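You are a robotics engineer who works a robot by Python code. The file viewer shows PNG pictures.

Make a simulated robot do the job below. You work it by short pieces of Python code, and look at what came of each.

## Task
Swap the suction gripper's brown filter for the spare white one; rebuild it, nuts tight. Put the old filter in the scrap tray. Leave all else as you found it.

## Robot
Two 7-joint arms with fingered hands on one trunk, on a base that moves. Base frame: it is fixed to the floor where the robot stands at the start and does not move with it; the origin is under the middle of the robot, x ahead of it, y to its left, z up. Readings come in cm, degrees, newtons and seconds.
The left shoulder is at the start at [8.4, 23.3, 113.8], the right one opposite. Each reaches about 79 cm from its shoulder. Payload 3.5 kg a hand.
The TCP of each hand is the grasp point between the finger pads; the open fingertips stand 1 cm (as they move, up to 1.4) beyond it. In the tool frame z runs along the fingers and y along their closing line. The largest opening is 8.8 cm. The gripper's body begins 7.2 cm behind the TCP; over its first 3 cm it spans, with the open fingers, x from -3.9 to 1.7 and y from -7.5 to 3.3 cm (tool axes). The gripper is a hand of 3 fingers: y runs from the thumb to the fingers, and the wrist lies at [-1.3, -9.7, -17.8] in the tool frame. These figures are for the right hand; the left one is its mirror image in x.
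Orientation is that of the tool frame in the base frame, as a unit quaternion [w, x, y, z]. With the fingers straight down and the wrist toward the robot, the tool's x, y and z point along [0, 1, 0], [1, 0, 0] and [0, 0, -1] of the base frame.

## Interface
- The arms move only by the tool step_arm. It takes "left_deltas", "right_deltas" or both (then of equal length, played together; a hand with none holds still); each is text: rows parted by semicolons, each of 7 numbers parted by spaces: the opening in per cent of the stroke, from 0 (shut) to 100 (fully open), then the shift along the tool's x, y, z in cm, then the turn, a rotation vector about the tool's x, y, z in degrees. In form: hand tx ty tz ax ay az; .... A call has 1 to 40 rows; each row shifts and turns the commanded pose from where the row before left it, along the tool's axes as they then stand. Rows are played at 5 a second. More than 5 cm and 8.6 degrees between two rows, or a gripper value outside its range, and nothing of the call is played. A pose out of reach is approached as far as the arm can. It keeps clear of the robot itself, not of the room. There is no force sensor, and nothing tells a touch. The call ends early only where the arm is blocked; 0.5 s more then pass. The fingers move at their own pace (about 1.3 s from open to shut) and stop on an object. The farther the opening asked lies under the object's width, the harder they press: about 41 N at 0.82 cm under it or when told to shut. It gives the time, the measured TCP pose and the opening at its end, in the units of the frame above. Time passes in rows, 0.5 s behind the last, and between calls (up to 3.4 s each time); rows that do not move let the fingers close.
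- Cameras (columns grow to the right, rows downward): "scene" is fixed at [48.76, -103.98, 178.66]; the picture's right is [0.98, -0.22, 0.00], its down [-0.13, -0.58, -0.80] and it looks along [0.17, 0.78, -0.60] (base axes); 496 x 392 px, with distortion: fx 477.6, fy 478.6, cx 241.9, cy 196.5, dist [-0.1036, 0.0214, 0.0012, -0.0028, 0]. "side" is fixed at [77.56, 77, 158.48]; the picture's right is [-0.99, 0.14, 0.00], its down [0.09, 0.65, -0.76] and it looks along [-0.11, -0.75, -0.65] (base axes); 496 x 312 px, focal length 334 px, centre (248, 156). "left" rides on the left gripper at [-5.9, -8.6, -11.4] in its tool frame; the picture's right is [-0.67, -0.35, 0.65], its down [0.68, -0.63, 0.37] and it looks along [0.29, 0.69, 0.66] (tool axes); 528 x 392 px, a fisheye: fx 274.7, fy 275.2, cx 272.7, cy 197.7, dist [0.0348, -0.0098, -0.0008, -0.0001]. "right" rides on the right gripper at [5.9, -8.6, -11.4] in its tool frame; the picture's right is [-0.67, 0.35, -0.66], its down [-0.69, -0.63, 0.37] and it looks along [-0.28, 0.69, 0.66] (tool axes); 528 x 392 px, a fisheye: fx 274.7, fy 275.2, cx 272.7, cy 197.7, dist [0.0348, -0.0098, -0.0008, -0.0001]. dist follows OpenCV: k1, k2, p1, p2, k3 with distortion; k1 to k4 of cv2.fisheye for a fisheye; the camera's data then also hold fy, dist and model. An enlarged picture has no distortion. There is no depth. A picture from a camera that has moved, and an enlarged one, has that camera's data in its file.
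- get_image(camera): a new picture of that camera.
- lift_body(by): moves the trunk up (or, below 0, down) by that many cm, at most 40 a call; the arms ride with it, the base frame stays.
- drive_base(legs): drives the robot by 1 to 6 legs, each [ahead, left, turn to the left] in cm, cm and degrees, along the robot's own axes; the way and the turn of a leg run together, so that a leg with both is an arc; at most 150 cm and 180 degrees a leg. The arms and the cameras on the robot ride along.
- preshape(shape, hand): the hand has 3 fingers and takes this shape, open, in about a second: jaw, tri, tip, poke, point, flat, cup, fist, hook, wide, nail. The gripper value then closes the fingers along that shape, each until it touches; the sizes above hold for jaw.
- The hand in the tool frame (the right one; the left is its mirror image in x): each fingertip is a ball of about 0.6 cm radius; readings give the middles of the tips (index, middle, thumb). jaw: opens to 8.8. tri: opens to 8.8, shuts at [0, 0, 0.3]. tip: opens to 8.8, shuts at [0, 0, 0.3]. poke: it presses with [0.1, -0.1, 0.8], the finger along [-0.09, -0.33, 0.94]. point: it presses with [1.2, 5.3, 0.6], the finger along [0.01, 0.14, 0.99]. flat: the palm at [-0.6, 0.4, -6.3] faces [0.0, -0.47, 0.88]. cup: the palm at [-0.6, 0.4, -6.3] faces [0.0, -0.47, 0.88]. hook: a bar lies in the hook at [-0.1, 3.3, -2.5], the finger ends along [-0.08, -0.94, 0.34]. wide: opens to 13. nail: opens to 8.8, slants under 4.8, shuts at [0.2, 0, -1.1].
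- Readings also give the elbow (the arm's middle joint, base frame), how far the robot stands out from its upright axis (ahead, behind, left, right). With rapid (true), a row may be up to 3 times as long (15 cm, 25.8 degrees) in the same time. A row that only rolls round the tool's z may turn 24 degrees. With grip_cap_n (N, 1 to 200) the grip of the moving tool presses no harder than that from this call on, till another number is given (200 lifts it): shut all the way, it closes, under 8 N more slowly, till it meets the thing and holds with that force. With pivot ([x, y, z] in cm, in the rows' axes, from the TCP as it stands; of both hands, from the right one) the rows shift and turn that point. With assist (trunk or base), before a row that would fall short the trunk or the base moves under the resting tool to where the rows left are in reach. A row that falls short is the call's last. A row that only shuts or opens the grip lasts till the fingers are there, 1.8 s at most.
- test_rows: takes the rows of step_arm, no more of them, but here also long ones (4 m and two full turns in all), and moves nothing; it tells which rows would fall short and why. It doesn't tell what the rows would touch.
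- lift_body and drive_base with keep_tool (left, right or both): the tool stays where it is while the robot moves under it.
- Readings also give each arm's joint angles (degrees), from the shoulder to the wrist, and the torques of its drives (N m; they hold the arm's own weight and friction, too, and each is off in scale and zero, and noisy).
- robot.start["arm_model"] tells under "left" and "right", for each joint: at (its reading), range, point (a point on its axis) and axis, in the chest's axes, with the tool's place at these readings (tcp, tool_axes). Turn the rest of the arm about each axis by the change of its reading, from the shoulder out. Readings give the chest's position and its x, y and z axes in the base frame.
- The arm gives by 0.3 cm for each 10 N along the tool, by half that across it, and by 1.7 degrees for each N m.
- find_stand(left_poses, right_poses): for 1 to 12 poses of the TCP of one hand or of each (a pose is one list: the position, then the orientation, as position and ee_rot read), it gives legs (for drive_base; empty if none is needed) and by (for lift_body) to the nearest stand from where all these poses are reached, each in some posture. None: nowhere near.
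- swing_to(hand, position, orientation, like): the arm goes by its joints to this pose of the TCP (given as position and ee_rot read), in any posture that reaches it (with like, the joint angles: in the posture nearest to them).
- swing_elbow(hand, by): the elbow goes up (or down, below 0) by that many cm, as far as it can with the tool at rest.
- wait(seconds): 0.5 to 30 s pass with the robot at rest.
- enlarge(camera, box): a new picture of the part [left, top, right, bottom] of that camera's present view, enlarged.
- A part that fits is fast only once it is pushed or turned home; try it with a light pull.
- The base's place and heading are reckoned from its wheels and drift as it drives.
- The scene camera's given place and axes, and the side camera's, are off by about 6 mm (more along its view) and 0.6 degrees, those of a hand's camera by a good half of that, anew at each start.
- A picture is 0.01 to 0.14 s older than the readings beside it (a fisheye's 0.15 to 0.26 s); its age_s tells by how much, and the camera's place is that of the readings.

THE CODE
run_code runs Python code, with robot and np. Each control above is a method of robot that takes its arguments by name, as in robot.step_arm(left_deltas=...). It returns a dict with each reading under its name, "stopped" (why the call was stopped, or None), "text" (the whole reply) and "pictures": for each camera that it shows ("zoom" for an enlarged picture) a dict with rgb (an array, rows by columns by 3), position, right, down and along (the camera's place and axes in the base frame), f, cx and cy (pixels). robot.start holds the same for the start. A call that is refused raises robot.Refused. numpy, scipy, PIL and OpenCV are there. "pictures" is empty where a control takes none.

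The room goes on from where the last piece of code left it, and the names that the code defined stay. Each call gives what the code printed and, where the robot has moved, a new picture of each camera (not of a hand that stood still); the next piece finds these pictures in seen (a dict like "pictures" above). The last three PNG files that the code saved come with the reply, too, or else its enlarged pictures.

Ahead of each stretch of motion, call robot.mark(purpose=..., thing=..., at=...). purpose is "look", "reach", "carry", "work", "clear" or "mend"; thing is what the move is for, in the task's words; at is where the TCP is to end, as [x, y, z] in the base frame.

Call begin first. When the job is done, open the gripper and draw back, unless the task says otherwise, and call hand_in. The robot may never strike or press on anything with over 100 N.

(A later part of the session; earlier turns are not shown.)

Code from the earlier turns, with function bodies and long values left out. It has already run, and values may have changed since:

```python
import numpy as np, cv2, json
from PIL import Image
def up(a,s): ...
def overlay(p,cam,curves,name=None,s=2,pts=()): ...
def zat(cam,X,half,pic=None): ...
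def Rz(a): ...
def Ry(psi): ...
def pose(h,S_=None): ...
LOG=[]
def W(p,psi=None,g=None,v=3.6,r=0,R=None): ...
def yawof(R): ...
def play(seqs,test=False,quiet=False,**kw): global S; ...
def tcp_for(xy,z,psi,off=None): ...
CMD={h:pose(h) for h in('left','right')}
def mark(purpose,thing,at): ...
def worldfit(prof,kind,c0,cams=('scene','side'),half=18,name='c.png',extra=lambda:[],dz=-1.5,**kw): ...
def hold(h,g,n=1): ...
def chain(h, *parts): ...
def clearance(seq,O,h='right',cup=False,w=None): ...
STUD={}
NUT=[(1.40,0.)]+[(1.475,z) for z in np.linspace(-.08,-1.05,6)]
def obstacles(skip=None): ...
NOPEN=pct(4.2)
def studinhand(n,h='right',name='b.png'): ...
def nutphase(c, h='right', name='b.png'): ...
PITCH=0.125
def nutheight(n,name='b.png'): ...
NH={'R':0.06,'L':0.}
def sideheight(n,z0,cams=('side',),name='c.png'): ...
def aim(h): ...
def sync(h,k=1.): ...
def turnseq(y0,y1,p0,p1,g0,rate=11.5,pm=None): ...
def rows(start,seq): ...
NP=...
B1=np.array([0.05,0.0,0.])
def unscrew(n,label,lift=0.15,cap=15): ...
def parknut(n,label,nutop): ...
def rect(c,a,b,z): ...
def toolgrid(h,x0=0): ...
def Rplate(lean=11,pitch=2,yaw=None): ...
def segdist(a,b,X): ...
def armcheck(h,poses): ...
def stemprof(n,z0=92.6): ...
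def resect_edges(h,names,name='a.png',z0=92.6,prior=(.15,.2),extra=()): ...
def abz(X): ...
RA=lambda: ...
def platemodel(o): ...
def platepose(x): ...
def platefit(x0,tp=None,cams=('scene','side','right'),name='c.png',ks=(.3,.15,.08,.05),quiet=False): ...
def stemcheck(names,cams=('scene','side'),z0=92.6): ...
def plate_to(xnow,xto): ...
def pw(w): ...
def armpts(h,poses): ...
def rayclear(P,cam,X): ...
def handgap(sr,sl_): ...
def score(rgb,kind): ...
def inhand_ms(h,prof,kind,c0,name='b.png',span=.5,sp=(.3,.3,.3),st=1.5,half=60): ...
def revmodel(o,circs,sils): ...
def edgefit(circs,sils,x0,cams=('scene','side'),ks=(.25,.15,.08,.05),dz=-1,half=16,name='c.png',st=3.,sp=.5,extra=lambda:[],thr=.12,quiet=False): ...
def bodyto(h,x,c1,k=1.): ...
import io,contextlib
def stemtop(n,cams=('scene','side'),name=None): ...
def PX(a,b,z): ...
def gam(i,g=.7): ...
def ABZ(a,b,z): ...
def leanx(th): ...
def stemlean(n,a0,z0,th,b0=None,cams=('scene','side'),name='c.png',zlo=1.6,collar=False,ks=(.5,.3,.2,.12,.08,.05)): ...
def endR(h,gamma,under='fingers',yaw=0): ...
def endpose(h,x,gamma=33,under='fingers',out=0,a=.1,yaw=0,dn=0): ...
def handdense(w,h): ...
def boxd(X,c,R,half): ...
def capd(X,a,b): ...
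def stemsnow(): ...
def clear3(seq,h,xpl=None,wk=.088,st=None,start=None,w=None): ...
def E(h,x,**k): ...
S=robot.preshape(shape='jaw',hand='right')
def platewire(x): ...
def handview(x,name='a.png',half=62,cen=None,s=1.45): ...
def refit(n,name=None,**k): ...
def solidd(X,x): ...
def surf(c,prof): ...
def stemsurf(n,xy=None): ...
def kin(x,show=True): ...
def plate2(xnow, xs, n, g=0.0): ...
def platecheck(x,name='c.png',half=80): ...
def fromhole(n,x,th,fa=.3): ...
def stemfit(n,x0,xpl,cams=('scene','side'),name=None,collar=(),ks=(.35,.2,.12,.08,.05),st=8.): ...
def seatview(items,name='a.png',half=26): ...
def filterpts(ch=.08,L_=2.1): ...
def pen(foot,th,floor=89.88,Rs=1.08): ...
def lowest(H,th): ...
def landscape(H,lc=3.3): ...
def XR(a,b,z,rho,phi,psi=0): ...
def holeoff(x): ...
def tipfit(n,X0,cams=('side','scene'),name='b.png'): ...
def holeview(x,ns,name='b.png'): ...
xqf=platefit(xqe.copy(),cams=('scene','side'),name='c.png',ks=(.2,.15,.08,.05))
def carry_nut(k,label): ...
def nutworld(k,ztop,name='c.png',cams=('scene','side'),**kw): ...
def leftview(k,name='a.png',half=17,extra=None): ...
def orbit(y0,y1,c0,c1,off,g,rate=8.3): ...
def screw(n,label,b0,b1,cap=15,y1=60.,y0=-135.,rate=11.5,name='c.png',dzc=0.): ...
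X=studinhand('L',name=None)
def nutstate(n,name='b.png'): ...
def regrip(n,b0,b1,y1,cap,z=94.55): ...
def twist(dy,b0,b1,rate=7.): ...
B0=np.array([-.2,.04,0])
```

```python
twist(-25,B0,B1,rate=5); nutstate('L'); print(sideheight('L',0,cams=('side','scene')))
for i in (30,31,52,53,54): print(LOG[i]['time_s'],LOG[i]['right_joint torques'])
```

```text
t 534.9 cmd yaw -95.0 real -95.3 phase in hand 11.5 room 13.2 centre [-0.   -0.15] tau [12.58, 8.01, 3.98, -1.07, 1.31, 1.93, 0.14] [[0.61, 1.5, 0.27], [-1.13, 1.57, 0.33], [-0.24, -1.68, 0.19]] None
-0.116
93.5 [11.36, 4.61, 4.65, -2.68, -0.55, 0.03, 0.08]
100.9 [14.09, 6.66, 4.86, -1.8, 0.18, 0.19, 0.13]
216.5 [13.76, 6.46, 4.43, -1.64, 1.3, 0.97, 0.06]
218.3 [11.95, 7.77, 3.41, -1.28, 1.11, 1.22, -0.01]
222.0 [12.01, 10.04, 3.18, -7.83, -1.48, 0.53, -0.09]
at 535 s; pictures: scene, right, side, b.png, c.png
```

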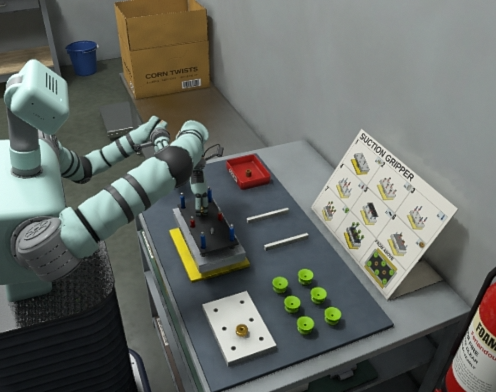

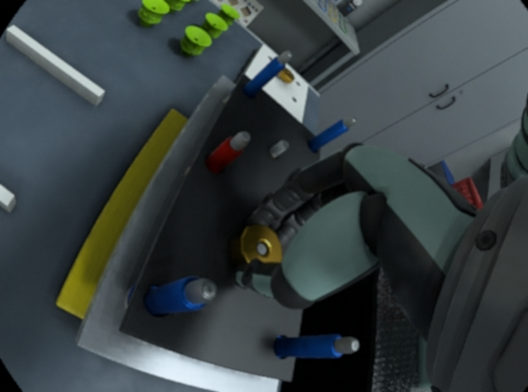

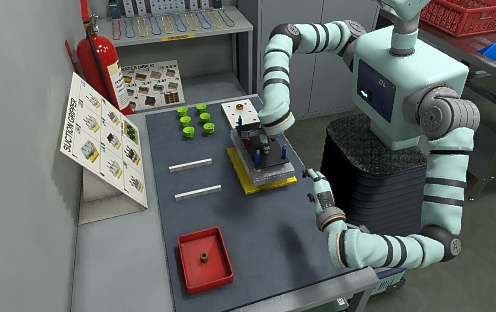

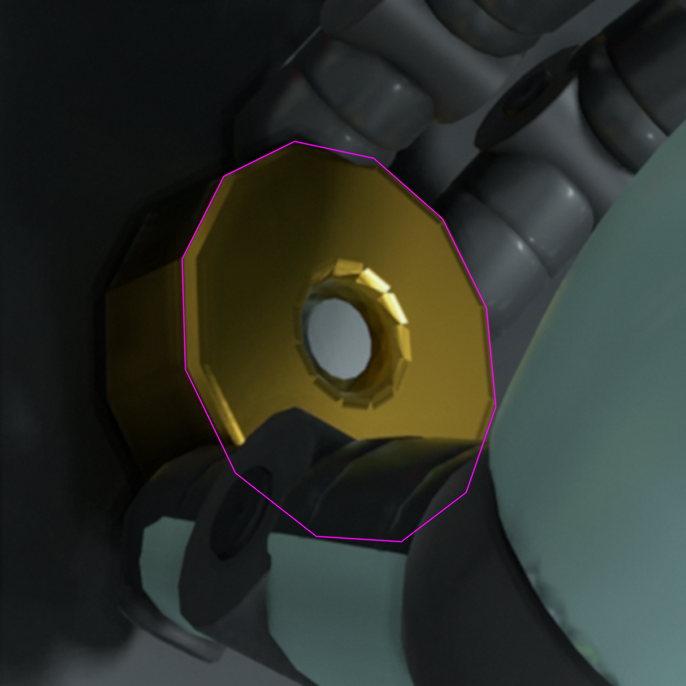

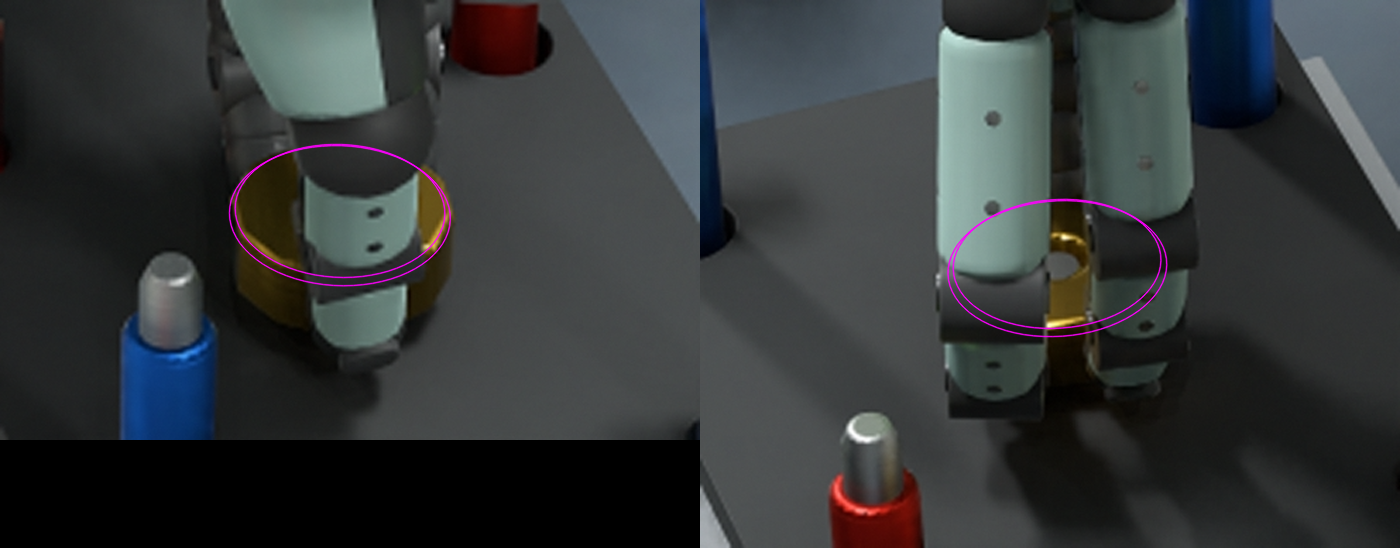

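```python
twist(-20,B0,B1,rate=4); nutstate('L'); z=leftview('L')
```

```text
t 536.6 cmd yaw -115.0 real -115.3 phase in hand 10.8 room 23.9 centre [-0.02 -0.19] tau [13.45, 5.02, 4.91, -1.67, 1.82, 1.77, 0.1] [[0.61, 1.5, 0.27], [-1.16, 1.49, 0.28], [-0.24, -1.68, 0.19]] None
at 537 s; pictures: scene, right, side, b.png, a.png
```

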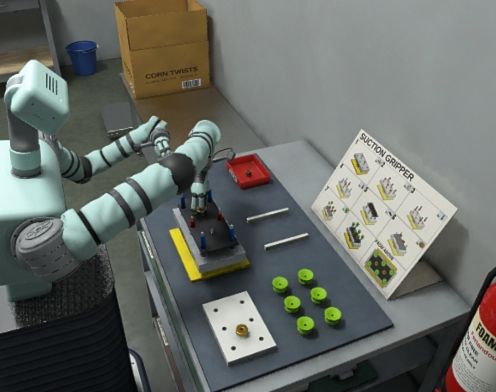

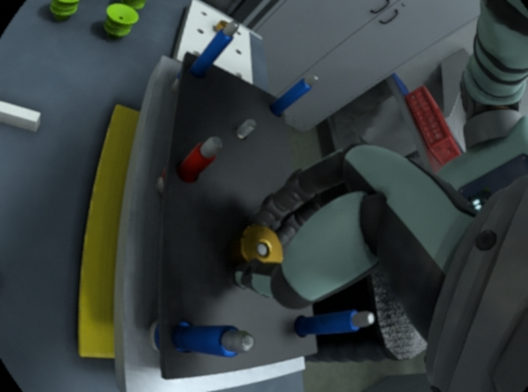

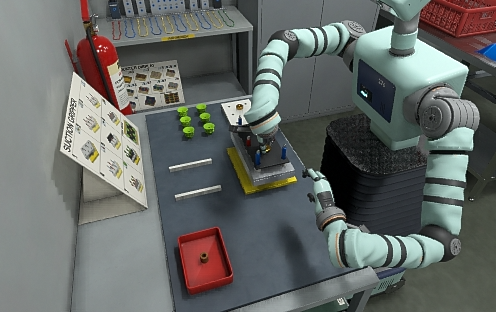

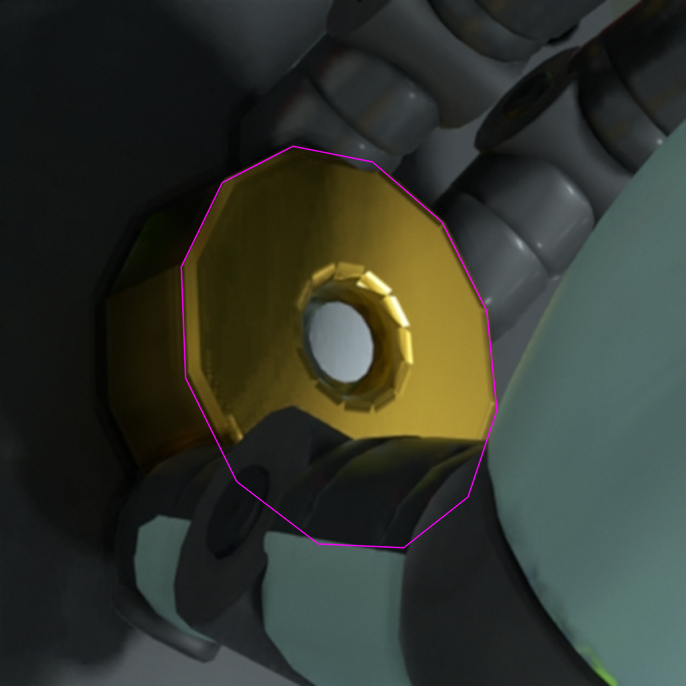

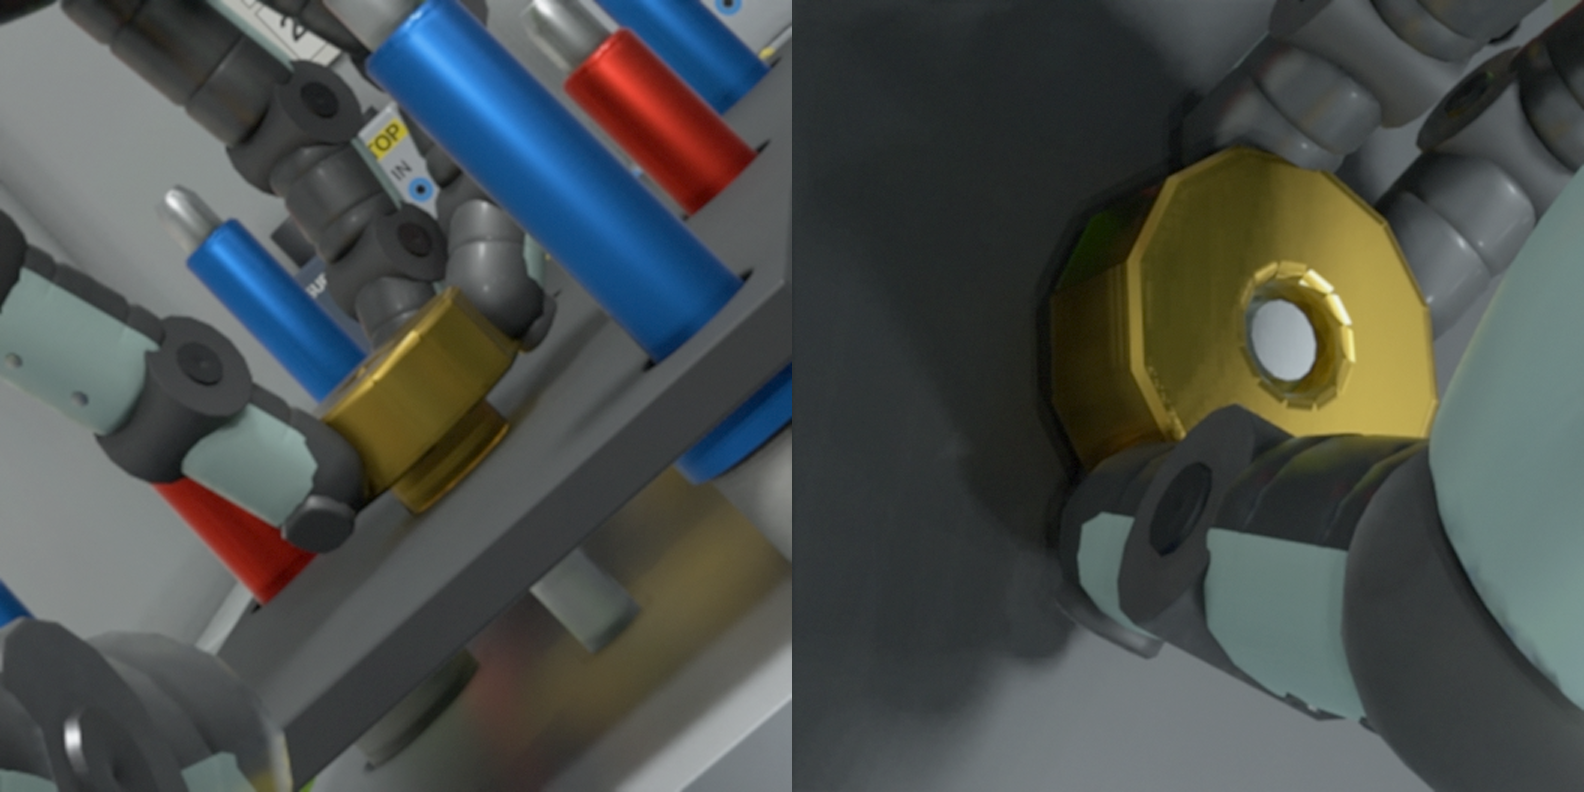

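```python
twist(-20,B0,B1,rate=4); nutstate('L'); print(sideheight('L',0,cams=('side','scene'))); print(aim('right')-CMD['right'][0])
xqg=platefit(xqf.copy(),cams=('scene','side'),name=None,ks=(.15,.08,.05))
```

```text
t 538.0 cmd yaw -135.0 real -134.8 phase in hand 7.2 room 8.0 centre [-0.06 -0.11] tau [14.45, 4.1, 5.64, -1.38, 2.11, 1.4, 0.1] [[0.64, 1.58, 0.25], [-1.14, 1.56, 0.3], [-0.27, -1.67, 0.09]] None
-0.022
[-0.059  0.043  0.082]
plate A,B,z [-0.066 -0.017 93.09 ] turns [-0.1   0.02  0.03] inliers 476 991
at 538 s; pictures: scene, right, side, b.png, c.png
```

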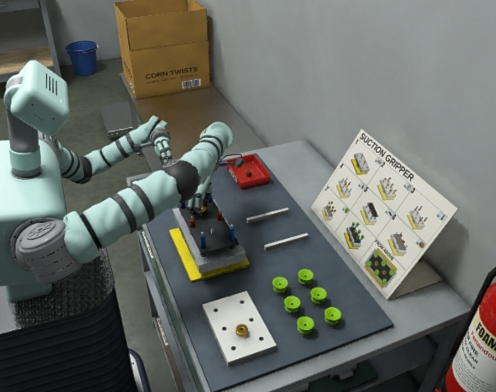

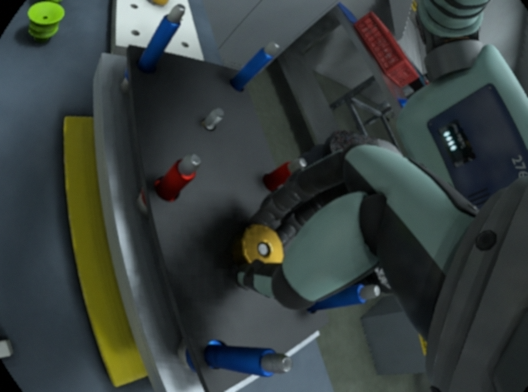

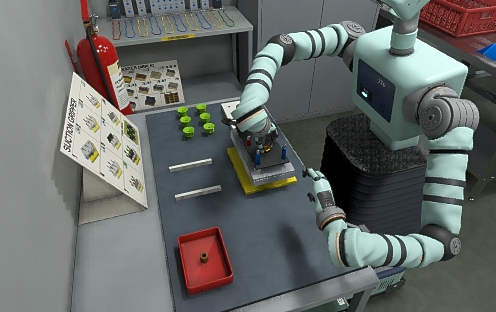

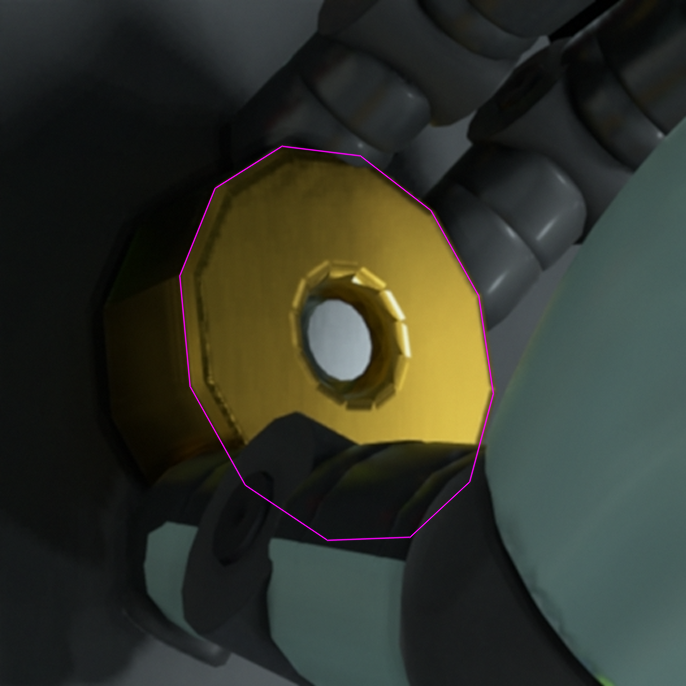

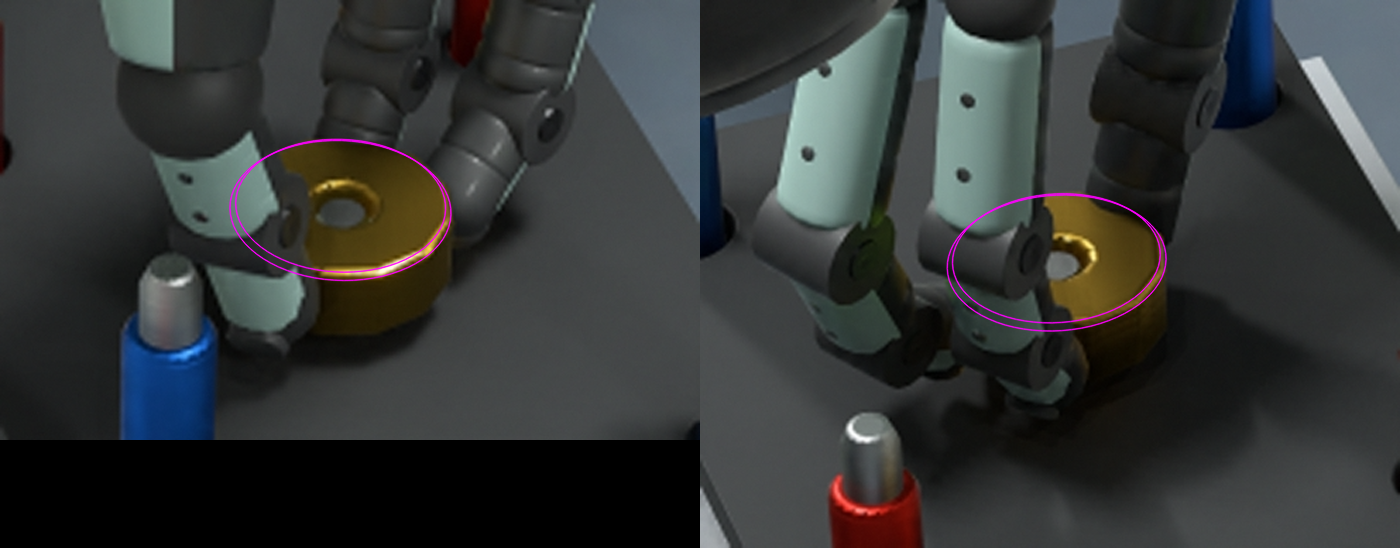

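```python
B0=np.array([-.12,.04,0])
regrip('L',B0,B1,-75.,41,z=94.56); x0=nutstate('L',name='a.png')
twist(-25,B0,B1,rate=5); x1=nutstate('L')
```

```text
t 542.7 cmd yaw -75.0 real -75.7 phase in hand 5.3 room 8.9 centre [ 0.18 -0.08] tau [12.68, 10.03, 3.54, -3.75, -0.59, 0.14, 0.16] [[0.47, 1.74, 0.29], [-0.9, 1.64, 0.29], [-0.07, -1.69, 0.17]] None
t 544.3 cmd yaw -100.0 real -100.3 phase in hand 12.2 room 7.4 centre [ 0.05 -0.07] tau [12.91, 8.62, 4.0, -1.45, 1.18, 1.72, 0.26] [[0.64, 1.54, 0.35], [-1.04, 1.61, 0.28], [-0.84, -1.45, 0.11]] None
at 544 s; pictures: scene, right, side, a.png, b.png
```

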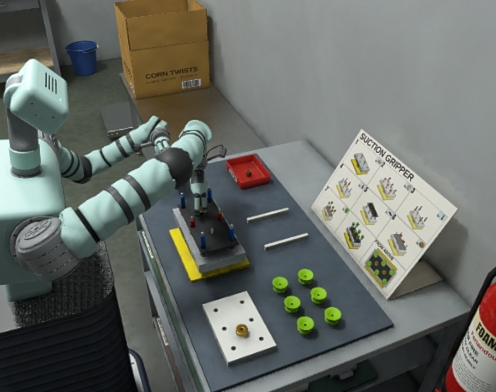

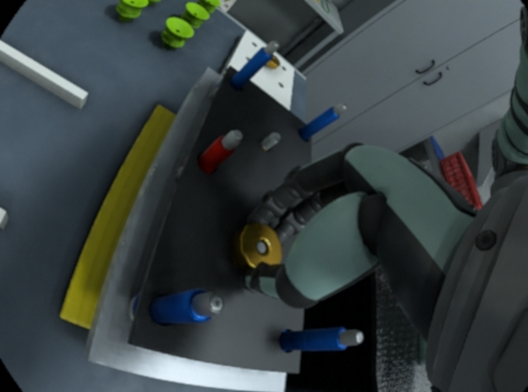

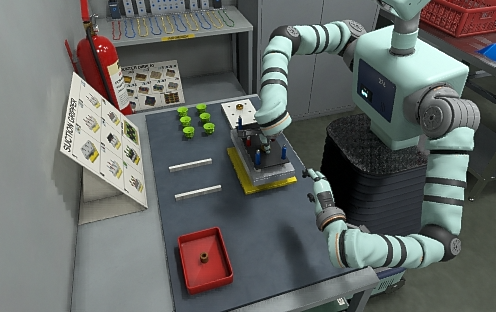

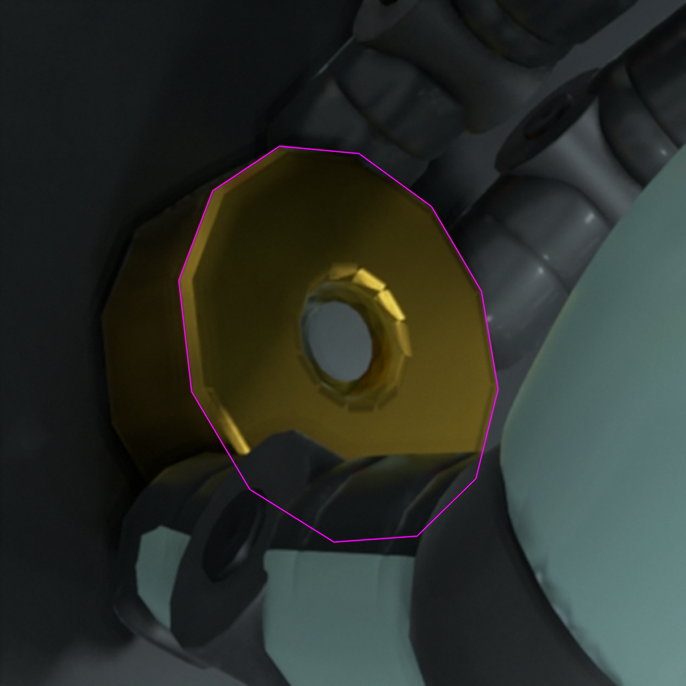

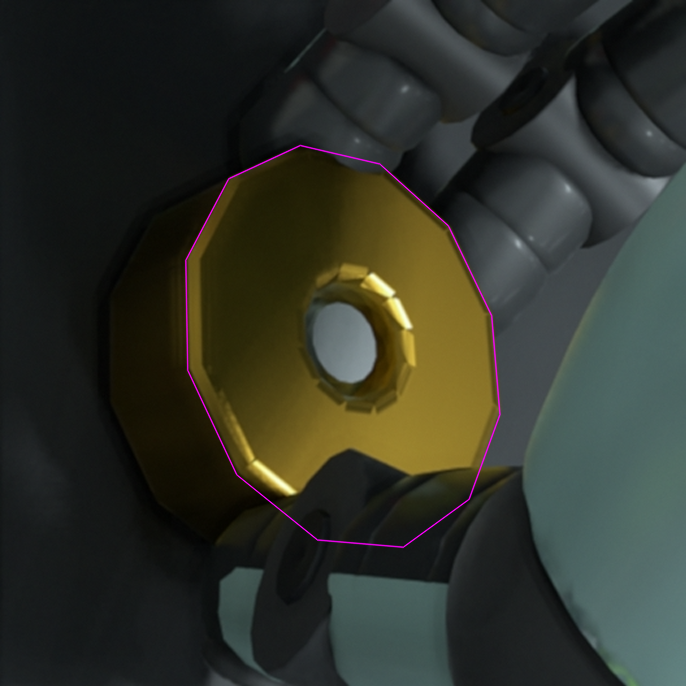

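```python
x=worldfit(NUT,'brass',NP['R'][:3],cams=('scene','side'),dz=-.5,half=14,name=None); NP['R']=x
sync('right'); p=CMD['right'][0]; hovN=tcp_for(NP['R'],88.7,15)+[-.02,.03,0]; top=np.array([p[0],p[1],101.3]); u=(hovN-top)*[1,1,0]; D=np.linalg.norm(u); u/=D
for lev in np.arange(8,D-4,1.):
    seq=chain('right',NOPEN,[W(top,-85,r=(3,3)),W(top+u*lev,-85+100*min(1,lev/D*1.15),r=(3,5)),W(hovN+[0,0,4.5],15,r=(6,2.5)),W(hovN,v=1.6)]); c=clearance(seq,obstacles(),w=4.2)
    if c[0]>.9: break
print(c,lev,len(seq),clearance(seq[4:],obstacles(),w=4.2)); t=play({'right':seq},test=True)['text']; assert t.startswith('every') and c[0]>.6
mark('clear','left nut, tight',top); play({'right':seq[:1]},quiet=True,grip_cap_n=15)
mark('reach','right nut, on the holder block',hovN-[0,0,2.1]); play({'right':seq[1:]})
xL=nutworld('L',94.69,name='c.png')
e=CMD['right'][1].T@(NP['R'][:3]-CMD['right'][0]); xn=inhand_ms('right',NUT,'brass',e,sp=(.3,.3,.05),st=.3,half=55); print('expected',e)
```

```text
world [ 64.528 -36.272  86.721] [0.42 0.31] [(216, 0.014, -0.016), (140, 0.016, -0.009)] sd [0.01  0.008 0.006] [0.4  0.74]
(1.07, 'Cnr barb', 10, 2) 13.0 21 (1.07, 'Cnr barb', 6, 2)
21 rows: every row is in reach
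right fingertips at the last pose, as now bent (base frame): [[65.6, -35.0, 88.5], [66.0, -36.7, 88.5], [62.9, -37.3, 88.7]]
right t 550.8 p [ 64.28 -35.97  88.69] yaw 14.2 err [-0.267  0.107 -0.01 ] [ 0.03  0.41 -0.78] w 4.3 tips [[0.53, 2.8, 0.33], [-0.93, 2.74, 0.27], [0.01, -2.78, 0.15]] 
   q [101.5, 103.0, -115.3, 130.0, -142.8, 42.4, -124.6] tau [6.78, 1.63, 4.21, 0.14, -0.11, -0.09, 0.12] chest z 112.26 stopped None
world [61.223  0.463 94.691] [0.04 0.17] [(195, 0.013, -0.01), (185, 0.013, -0.009)] sd [0.01  0.008 0.006] [0.38 0.68]
hub - stud top [-0.035  0.002 -1.503]
in hand [-0.171  0.41   2.033] [ 0.05 -0.05] [(244, 0.014, -0.006)] sd [0.017 0.024 0.035] [0.29 0.29]
expected [-0.184 -0.068  1.979]
at 551 s; pictures: scene, right, side, c.png, b.png
```

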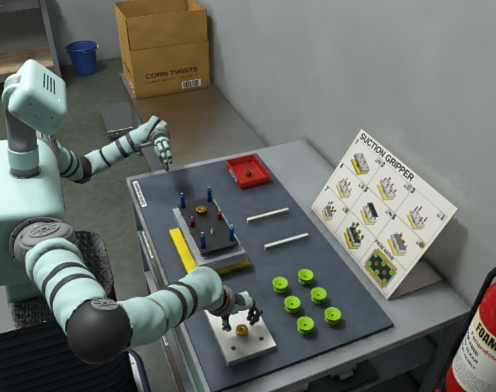

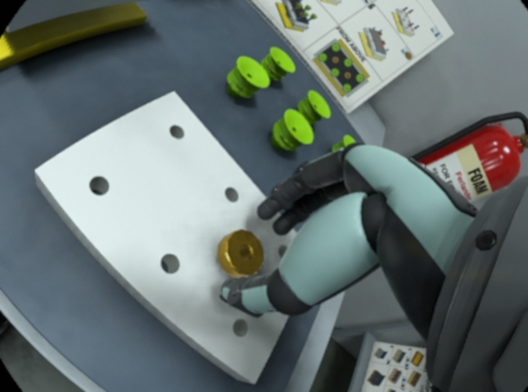

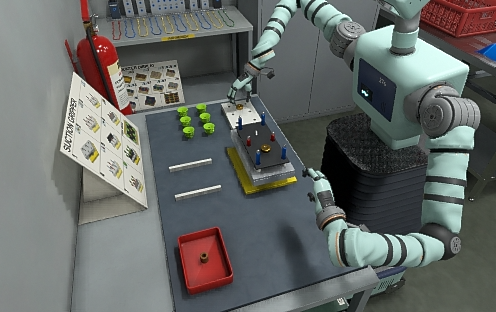

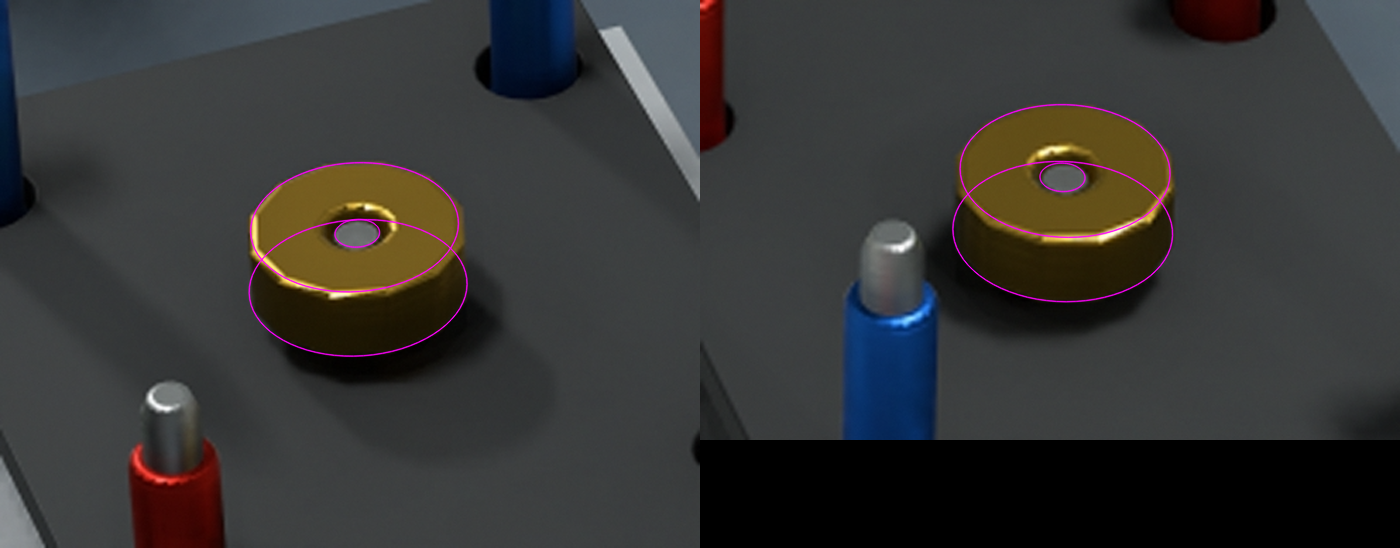

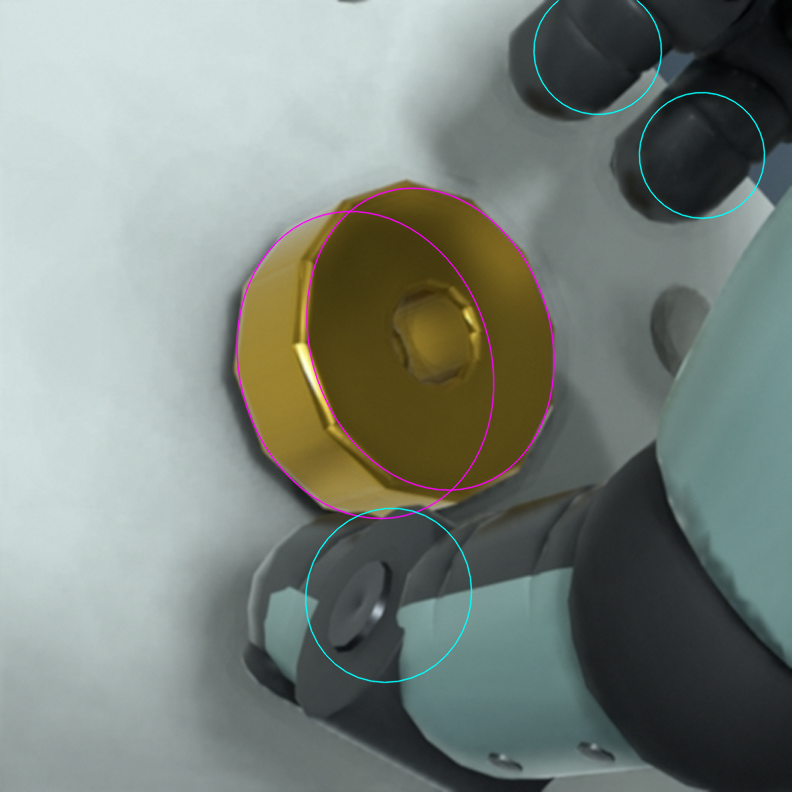

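```python
print(aim('right')-CMD['right'][0]); sync('right'); CMD['right']=(CMD['right'][0],Rz(-.7)@CMD['right'][1])
p,R=CMD['right']; tg=p+R@[-.05,.52,0]; tg[2]=p[2]-2.07
seq=chain('right',[W([tg[0],tg[1],87.6],15,v=1.,r=.5),W(tg,v=.8)],0.)
play({'right':seq},grip_cap_n=15)
xw=worldfit(NUT,'brass',NP['R'][:3],cams=('scene','side'),dz=-.5,half=14,name='c.png')
xn=inhand_ms('right',NUT,'brass',[-.1,-.1,-.05],sp=(.3,.3,.08),st=1.5,half=50,span=.3)
print('nut - cmd in tool',CMD['right'][1].T@(xw[:3]-CMD['right'][0]),aim('right')-CMD['right'][0])
```

```text
[-0.402 -0.036  0.083]
right t 553.1 p [ 64.81 -36.02  86.78] yaw 15.1 err [ 0.109 -0.03   0.095] [-0.06  0.48  0.11] w 2.43 tips [[0.51, 1.44, 0.29], [-1.0, 1.66, 0.32], [-0.05, -1.97, 0.17]] 
   q [98.1, 100.2, -115.3, 127.8, -146.7, 39.5, -120.4] tau [6.63, 3.74, 4.09, 0.56, -0.11, -0.09, 0.09] chest z 112.26 stopped None
world [ 64.483 -36.305  86.722] [0.68 1.48] [(206, 0.014, -0.015), (107, 0.012, -0.005)] sd [0.011 0.008 0.006] [0.35 0.7 ]
in hand [-0.1   -0.395  0.024] [ 0.8  -1.36] [(206, 0.014, -0.002)] sd [0.024 0.047 0.066] [0.94 1.02]
nut - cmd in tool [-0.248 -0.292 -0.036] [0.022 0.033 0.008]
at 553 s; pictures: scene, right, side, c.png, b.png
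```

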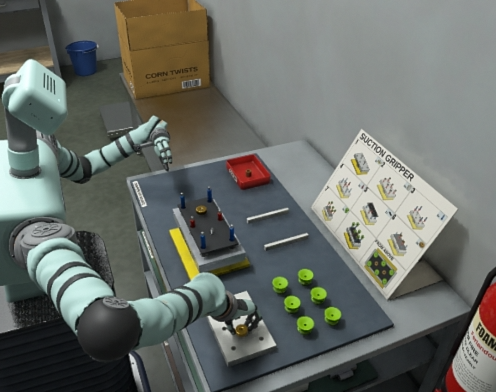

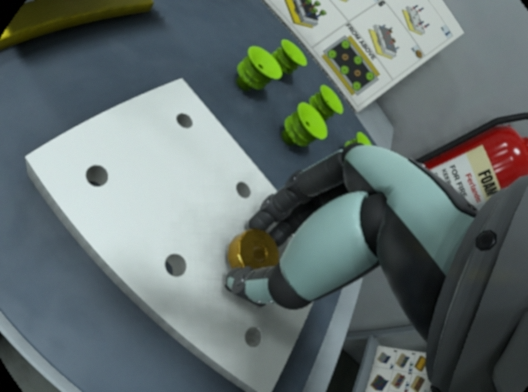

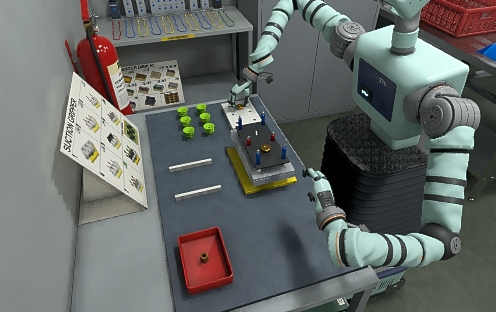

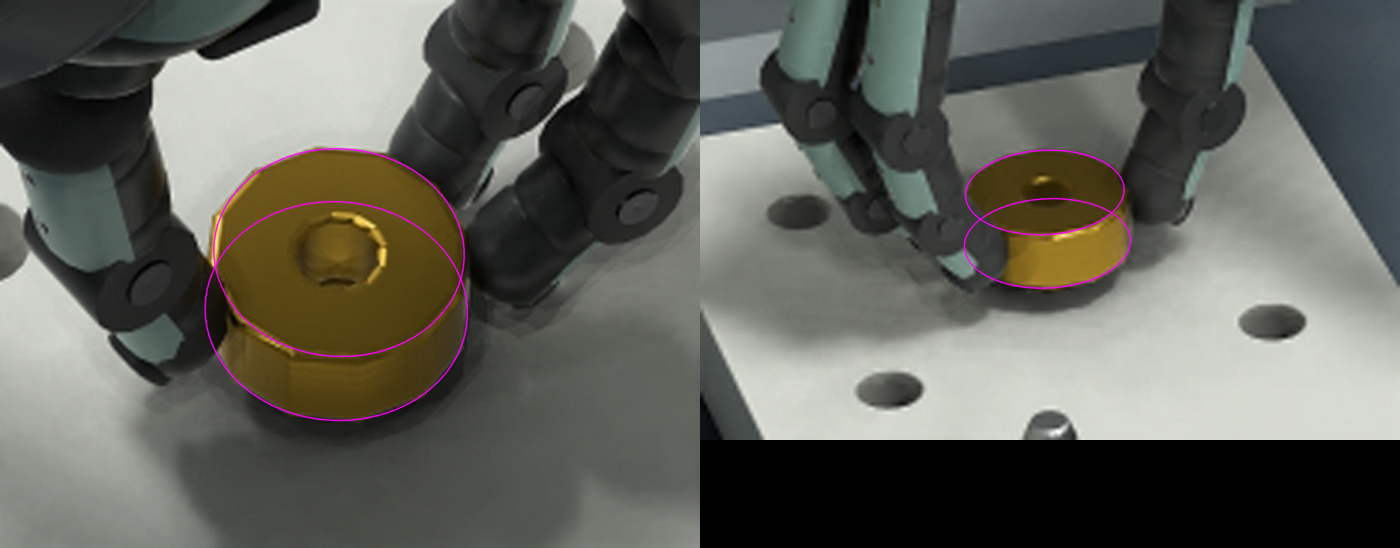

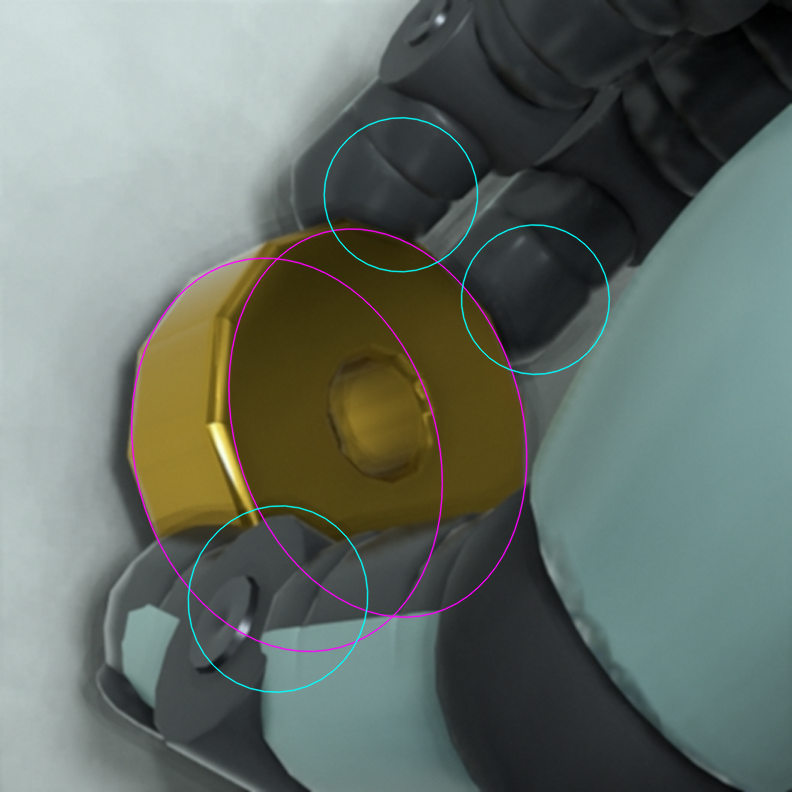

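```python
import inspect
NOFF=np.array([-.2,-.3,-.04])
carry_nut('R','right nut')
z=leftview('R')
print(CMD['right'][0], pose('right')[0])
```

```text
clearance (2.11, 'Cnr stem', 14, 11) 1.840357460211993 5.0 15
15 rows: every row is in reach
right fingertips at the last pose, as now bent (base frame): [[62.8, -6.5, 96.3], [64.2, -7.1, 96.3], [61.5, -9.8, 96.4]]
right t 557.1 p [62.59 -7.94 96.55] yaw 60.1 err [-0.035  0.124 -0.033] [-0.05  0.25  0.09] w 2.24 tips [[0.56, 1.44, 0.3], [-0.86, 1.53, 0.32], [0.13, -1.97, 0.18]] 
   q [117.7, 64.5, -104.9, 120.7, -108.7, 39.0, -152.5] tau [10.47, 3.93, 4.66, -1.46, 0.0, -0.35, 0.12] chest z 111.96 stopped None
[62.625 -8.064 96.583] [62.59 -7.94 96.55]
at 557 s; pictures: scene, right, side, a.png
```

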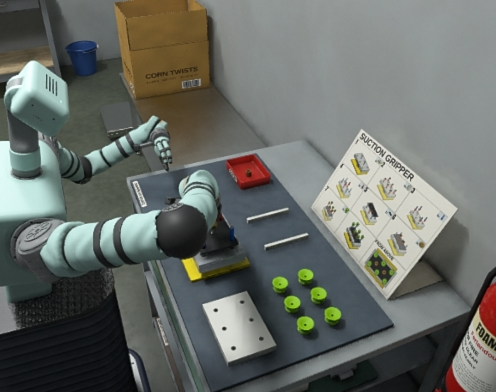

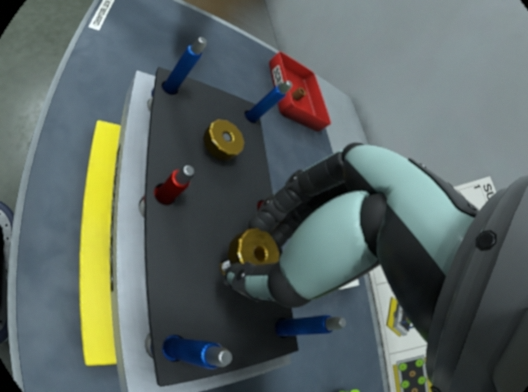

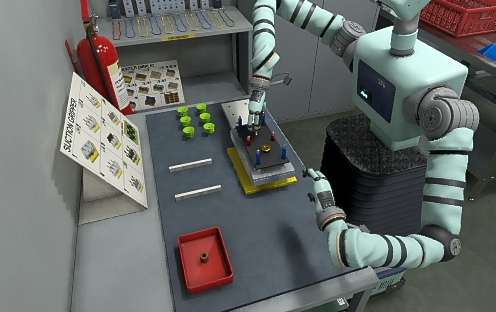

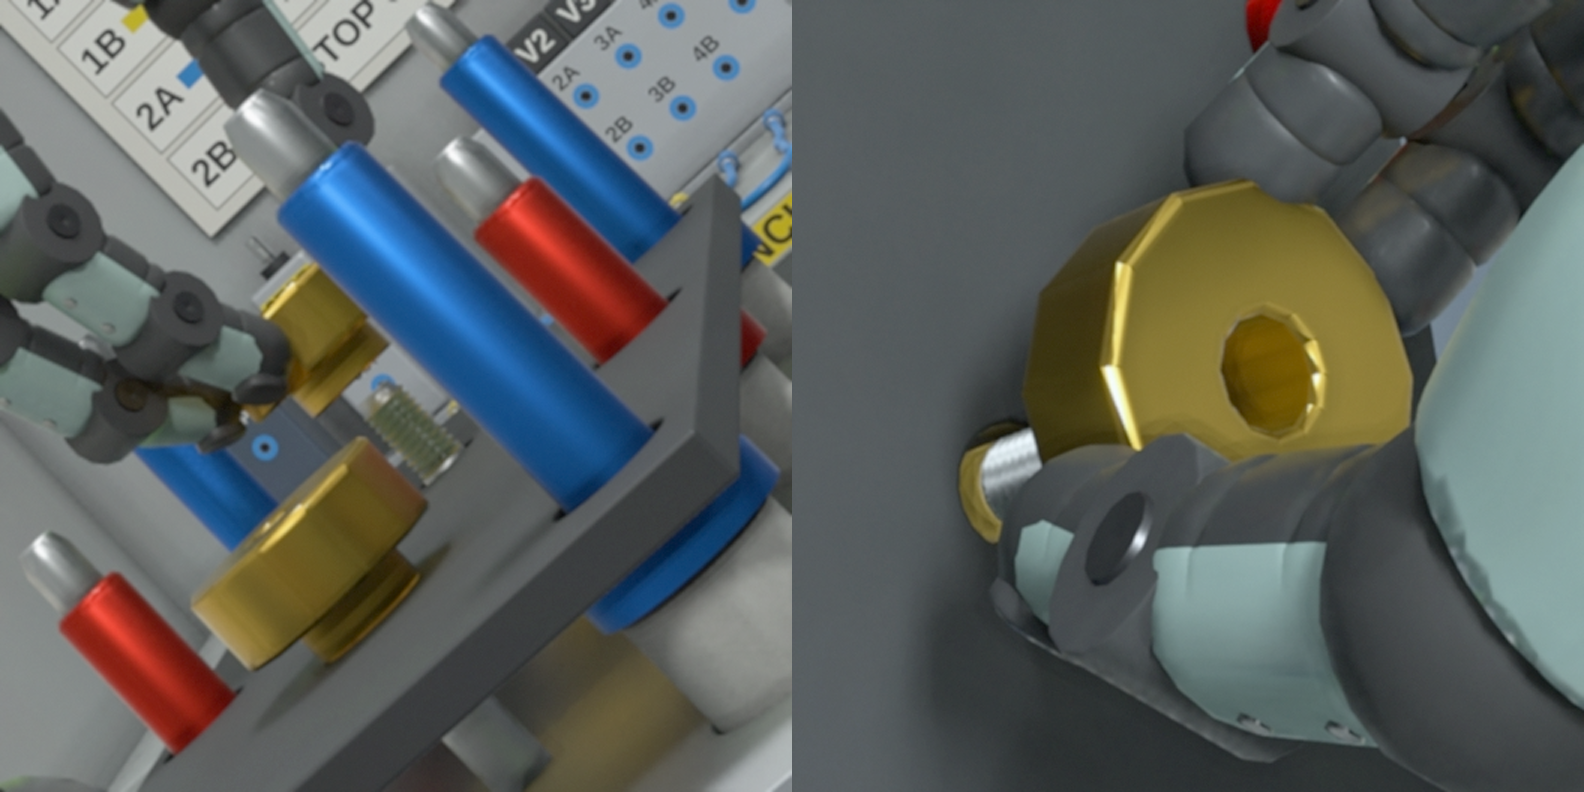

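```python
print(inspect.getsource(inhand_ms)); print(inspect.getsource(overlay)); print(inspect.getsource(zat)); print(NUT)
pr,Rw=resect_edges('right',['Cnr','Cnl','Cfr','Cfl','Dnm'],z0=93.2,name='b.png')
X=inhand_ms('right',NUT,'brass',np.array([-.1,-.395,.02]),(.15,.15,.15),.1,55,.2)
print(X)
z=zat('left',STUD['R']+[0,0,0.2],8); Image.fromarray(up(gam(z['rgb']),2)).save('c.png')
```

```text
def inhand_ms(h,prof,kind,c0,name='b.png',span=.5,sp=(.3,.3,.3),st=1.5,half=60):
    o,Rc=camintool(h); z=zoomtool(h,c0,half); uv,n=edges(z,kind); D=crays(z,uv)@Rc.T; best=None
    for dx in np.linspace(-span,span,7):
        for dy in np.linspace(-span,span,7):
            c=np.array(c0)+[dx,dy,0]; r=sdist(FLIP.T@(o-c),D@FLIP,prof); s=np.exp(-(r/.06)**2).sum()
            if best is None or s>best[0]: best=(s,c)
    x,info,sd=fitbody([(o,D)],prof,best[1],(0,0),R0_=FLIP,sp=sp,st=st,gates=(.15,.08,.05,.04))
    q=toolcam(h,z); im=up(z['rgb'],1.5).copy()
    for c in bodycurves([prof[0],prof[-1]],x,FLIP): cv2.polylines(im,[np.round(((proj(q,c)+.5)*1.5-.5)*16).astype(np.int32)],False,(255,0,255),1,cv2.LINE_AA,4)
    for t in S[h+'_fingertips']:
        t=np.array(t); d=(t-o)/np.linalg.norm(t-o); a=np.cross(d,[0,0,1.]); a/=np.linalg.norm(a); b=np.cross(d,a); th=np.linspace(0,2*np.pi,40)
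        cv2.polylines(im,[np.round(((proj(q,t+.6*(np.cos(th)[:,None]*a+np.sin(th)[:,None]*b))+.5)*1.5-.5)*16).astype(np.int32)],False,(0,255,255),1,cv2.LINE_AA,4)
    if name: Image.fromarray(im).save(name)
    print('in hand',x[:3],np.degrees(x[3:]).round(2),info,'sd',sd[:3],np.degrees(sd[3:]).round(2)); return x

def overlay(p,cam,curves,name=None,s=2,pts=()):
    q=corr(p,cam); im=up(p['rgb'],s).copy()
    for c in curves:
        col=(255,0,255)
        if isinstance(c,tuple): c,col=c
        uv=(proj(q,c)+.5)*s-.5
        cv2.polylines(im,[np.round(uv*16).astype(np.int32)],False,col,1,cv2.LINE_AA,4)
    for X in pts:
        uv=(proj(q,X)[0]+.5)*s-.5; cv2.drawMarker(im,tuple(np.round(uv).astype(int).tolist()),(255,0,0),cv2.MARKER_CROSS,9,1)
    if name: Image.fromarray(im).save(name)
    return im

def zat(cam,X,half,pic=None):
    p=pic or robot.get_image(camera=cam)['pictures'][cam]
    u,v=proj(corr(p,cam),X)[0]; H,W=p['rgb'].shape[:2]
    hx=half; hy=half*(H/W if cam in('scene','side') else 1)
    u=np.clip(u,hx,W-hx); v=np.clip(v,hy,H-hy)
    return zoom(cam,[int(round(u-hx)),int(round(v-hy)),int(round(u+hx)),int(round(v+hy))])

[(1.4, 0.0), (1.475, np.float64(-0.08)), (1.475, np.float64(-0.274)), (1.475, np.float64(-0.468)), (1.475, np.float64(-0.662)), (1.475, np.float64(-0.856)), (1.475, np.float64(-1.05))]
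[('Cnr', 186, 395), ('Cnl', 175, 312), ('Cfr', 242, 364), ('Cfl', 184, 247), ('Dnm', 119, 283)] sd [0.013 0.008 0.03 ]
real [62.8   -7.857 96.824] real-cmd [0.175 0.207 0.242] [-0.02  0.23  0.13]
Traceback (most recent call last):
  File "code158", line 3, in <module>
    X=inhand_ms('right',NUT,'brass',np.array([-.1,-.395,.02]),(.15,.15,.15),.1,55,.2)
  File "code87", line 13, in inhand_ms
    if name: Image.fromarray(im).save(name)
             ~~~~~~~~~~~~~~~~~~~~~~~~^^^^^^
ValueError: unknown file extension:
at 557 s; pictures: b.png
```

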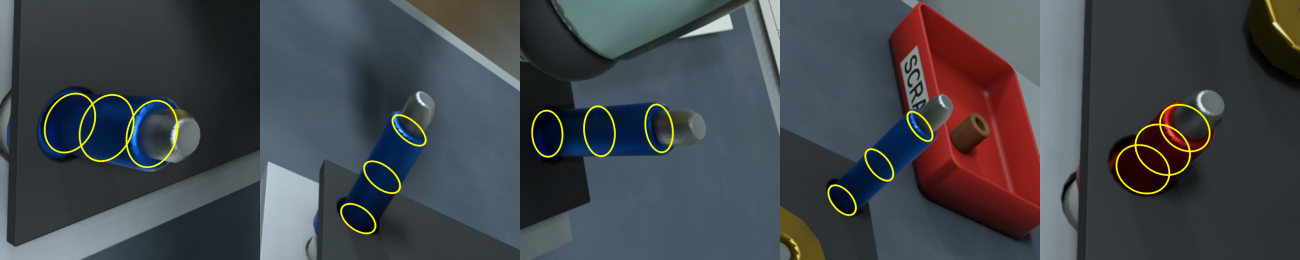

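```python
X=inhand_ms('right',NUT,'brass',np.array([-.1,-.395,.02]),name='b.png',span=.2,sp=(.15,.15,.15),st=1.5,half=55)
print('nut in room by right cam',pr+Rw@X[:3], 'stud',STUD['R'])
z=zat('left',STUD['R']+[0,0,0.2],8); Image.fromarray(up(gam(z['rgb']),2)).save('c.png')
zl=z
print(z['position'],z['along'],z['f'])
```

```text
in hand [-0.14  -0.328  0.113] [ 0.17 -1.19] [(165, 0.014, -0.001)] sd [0.029 0.062 0.086] [1.06 1.09]
nut in room by right cam [62.757 -8.211 96.711] stud [62.698 -8.423 94.573]
[45.99 33.69 96.68] [ 0.418 -0.88   0.224] 1969.7
at 557 s; pictures: b.png, c.png
```

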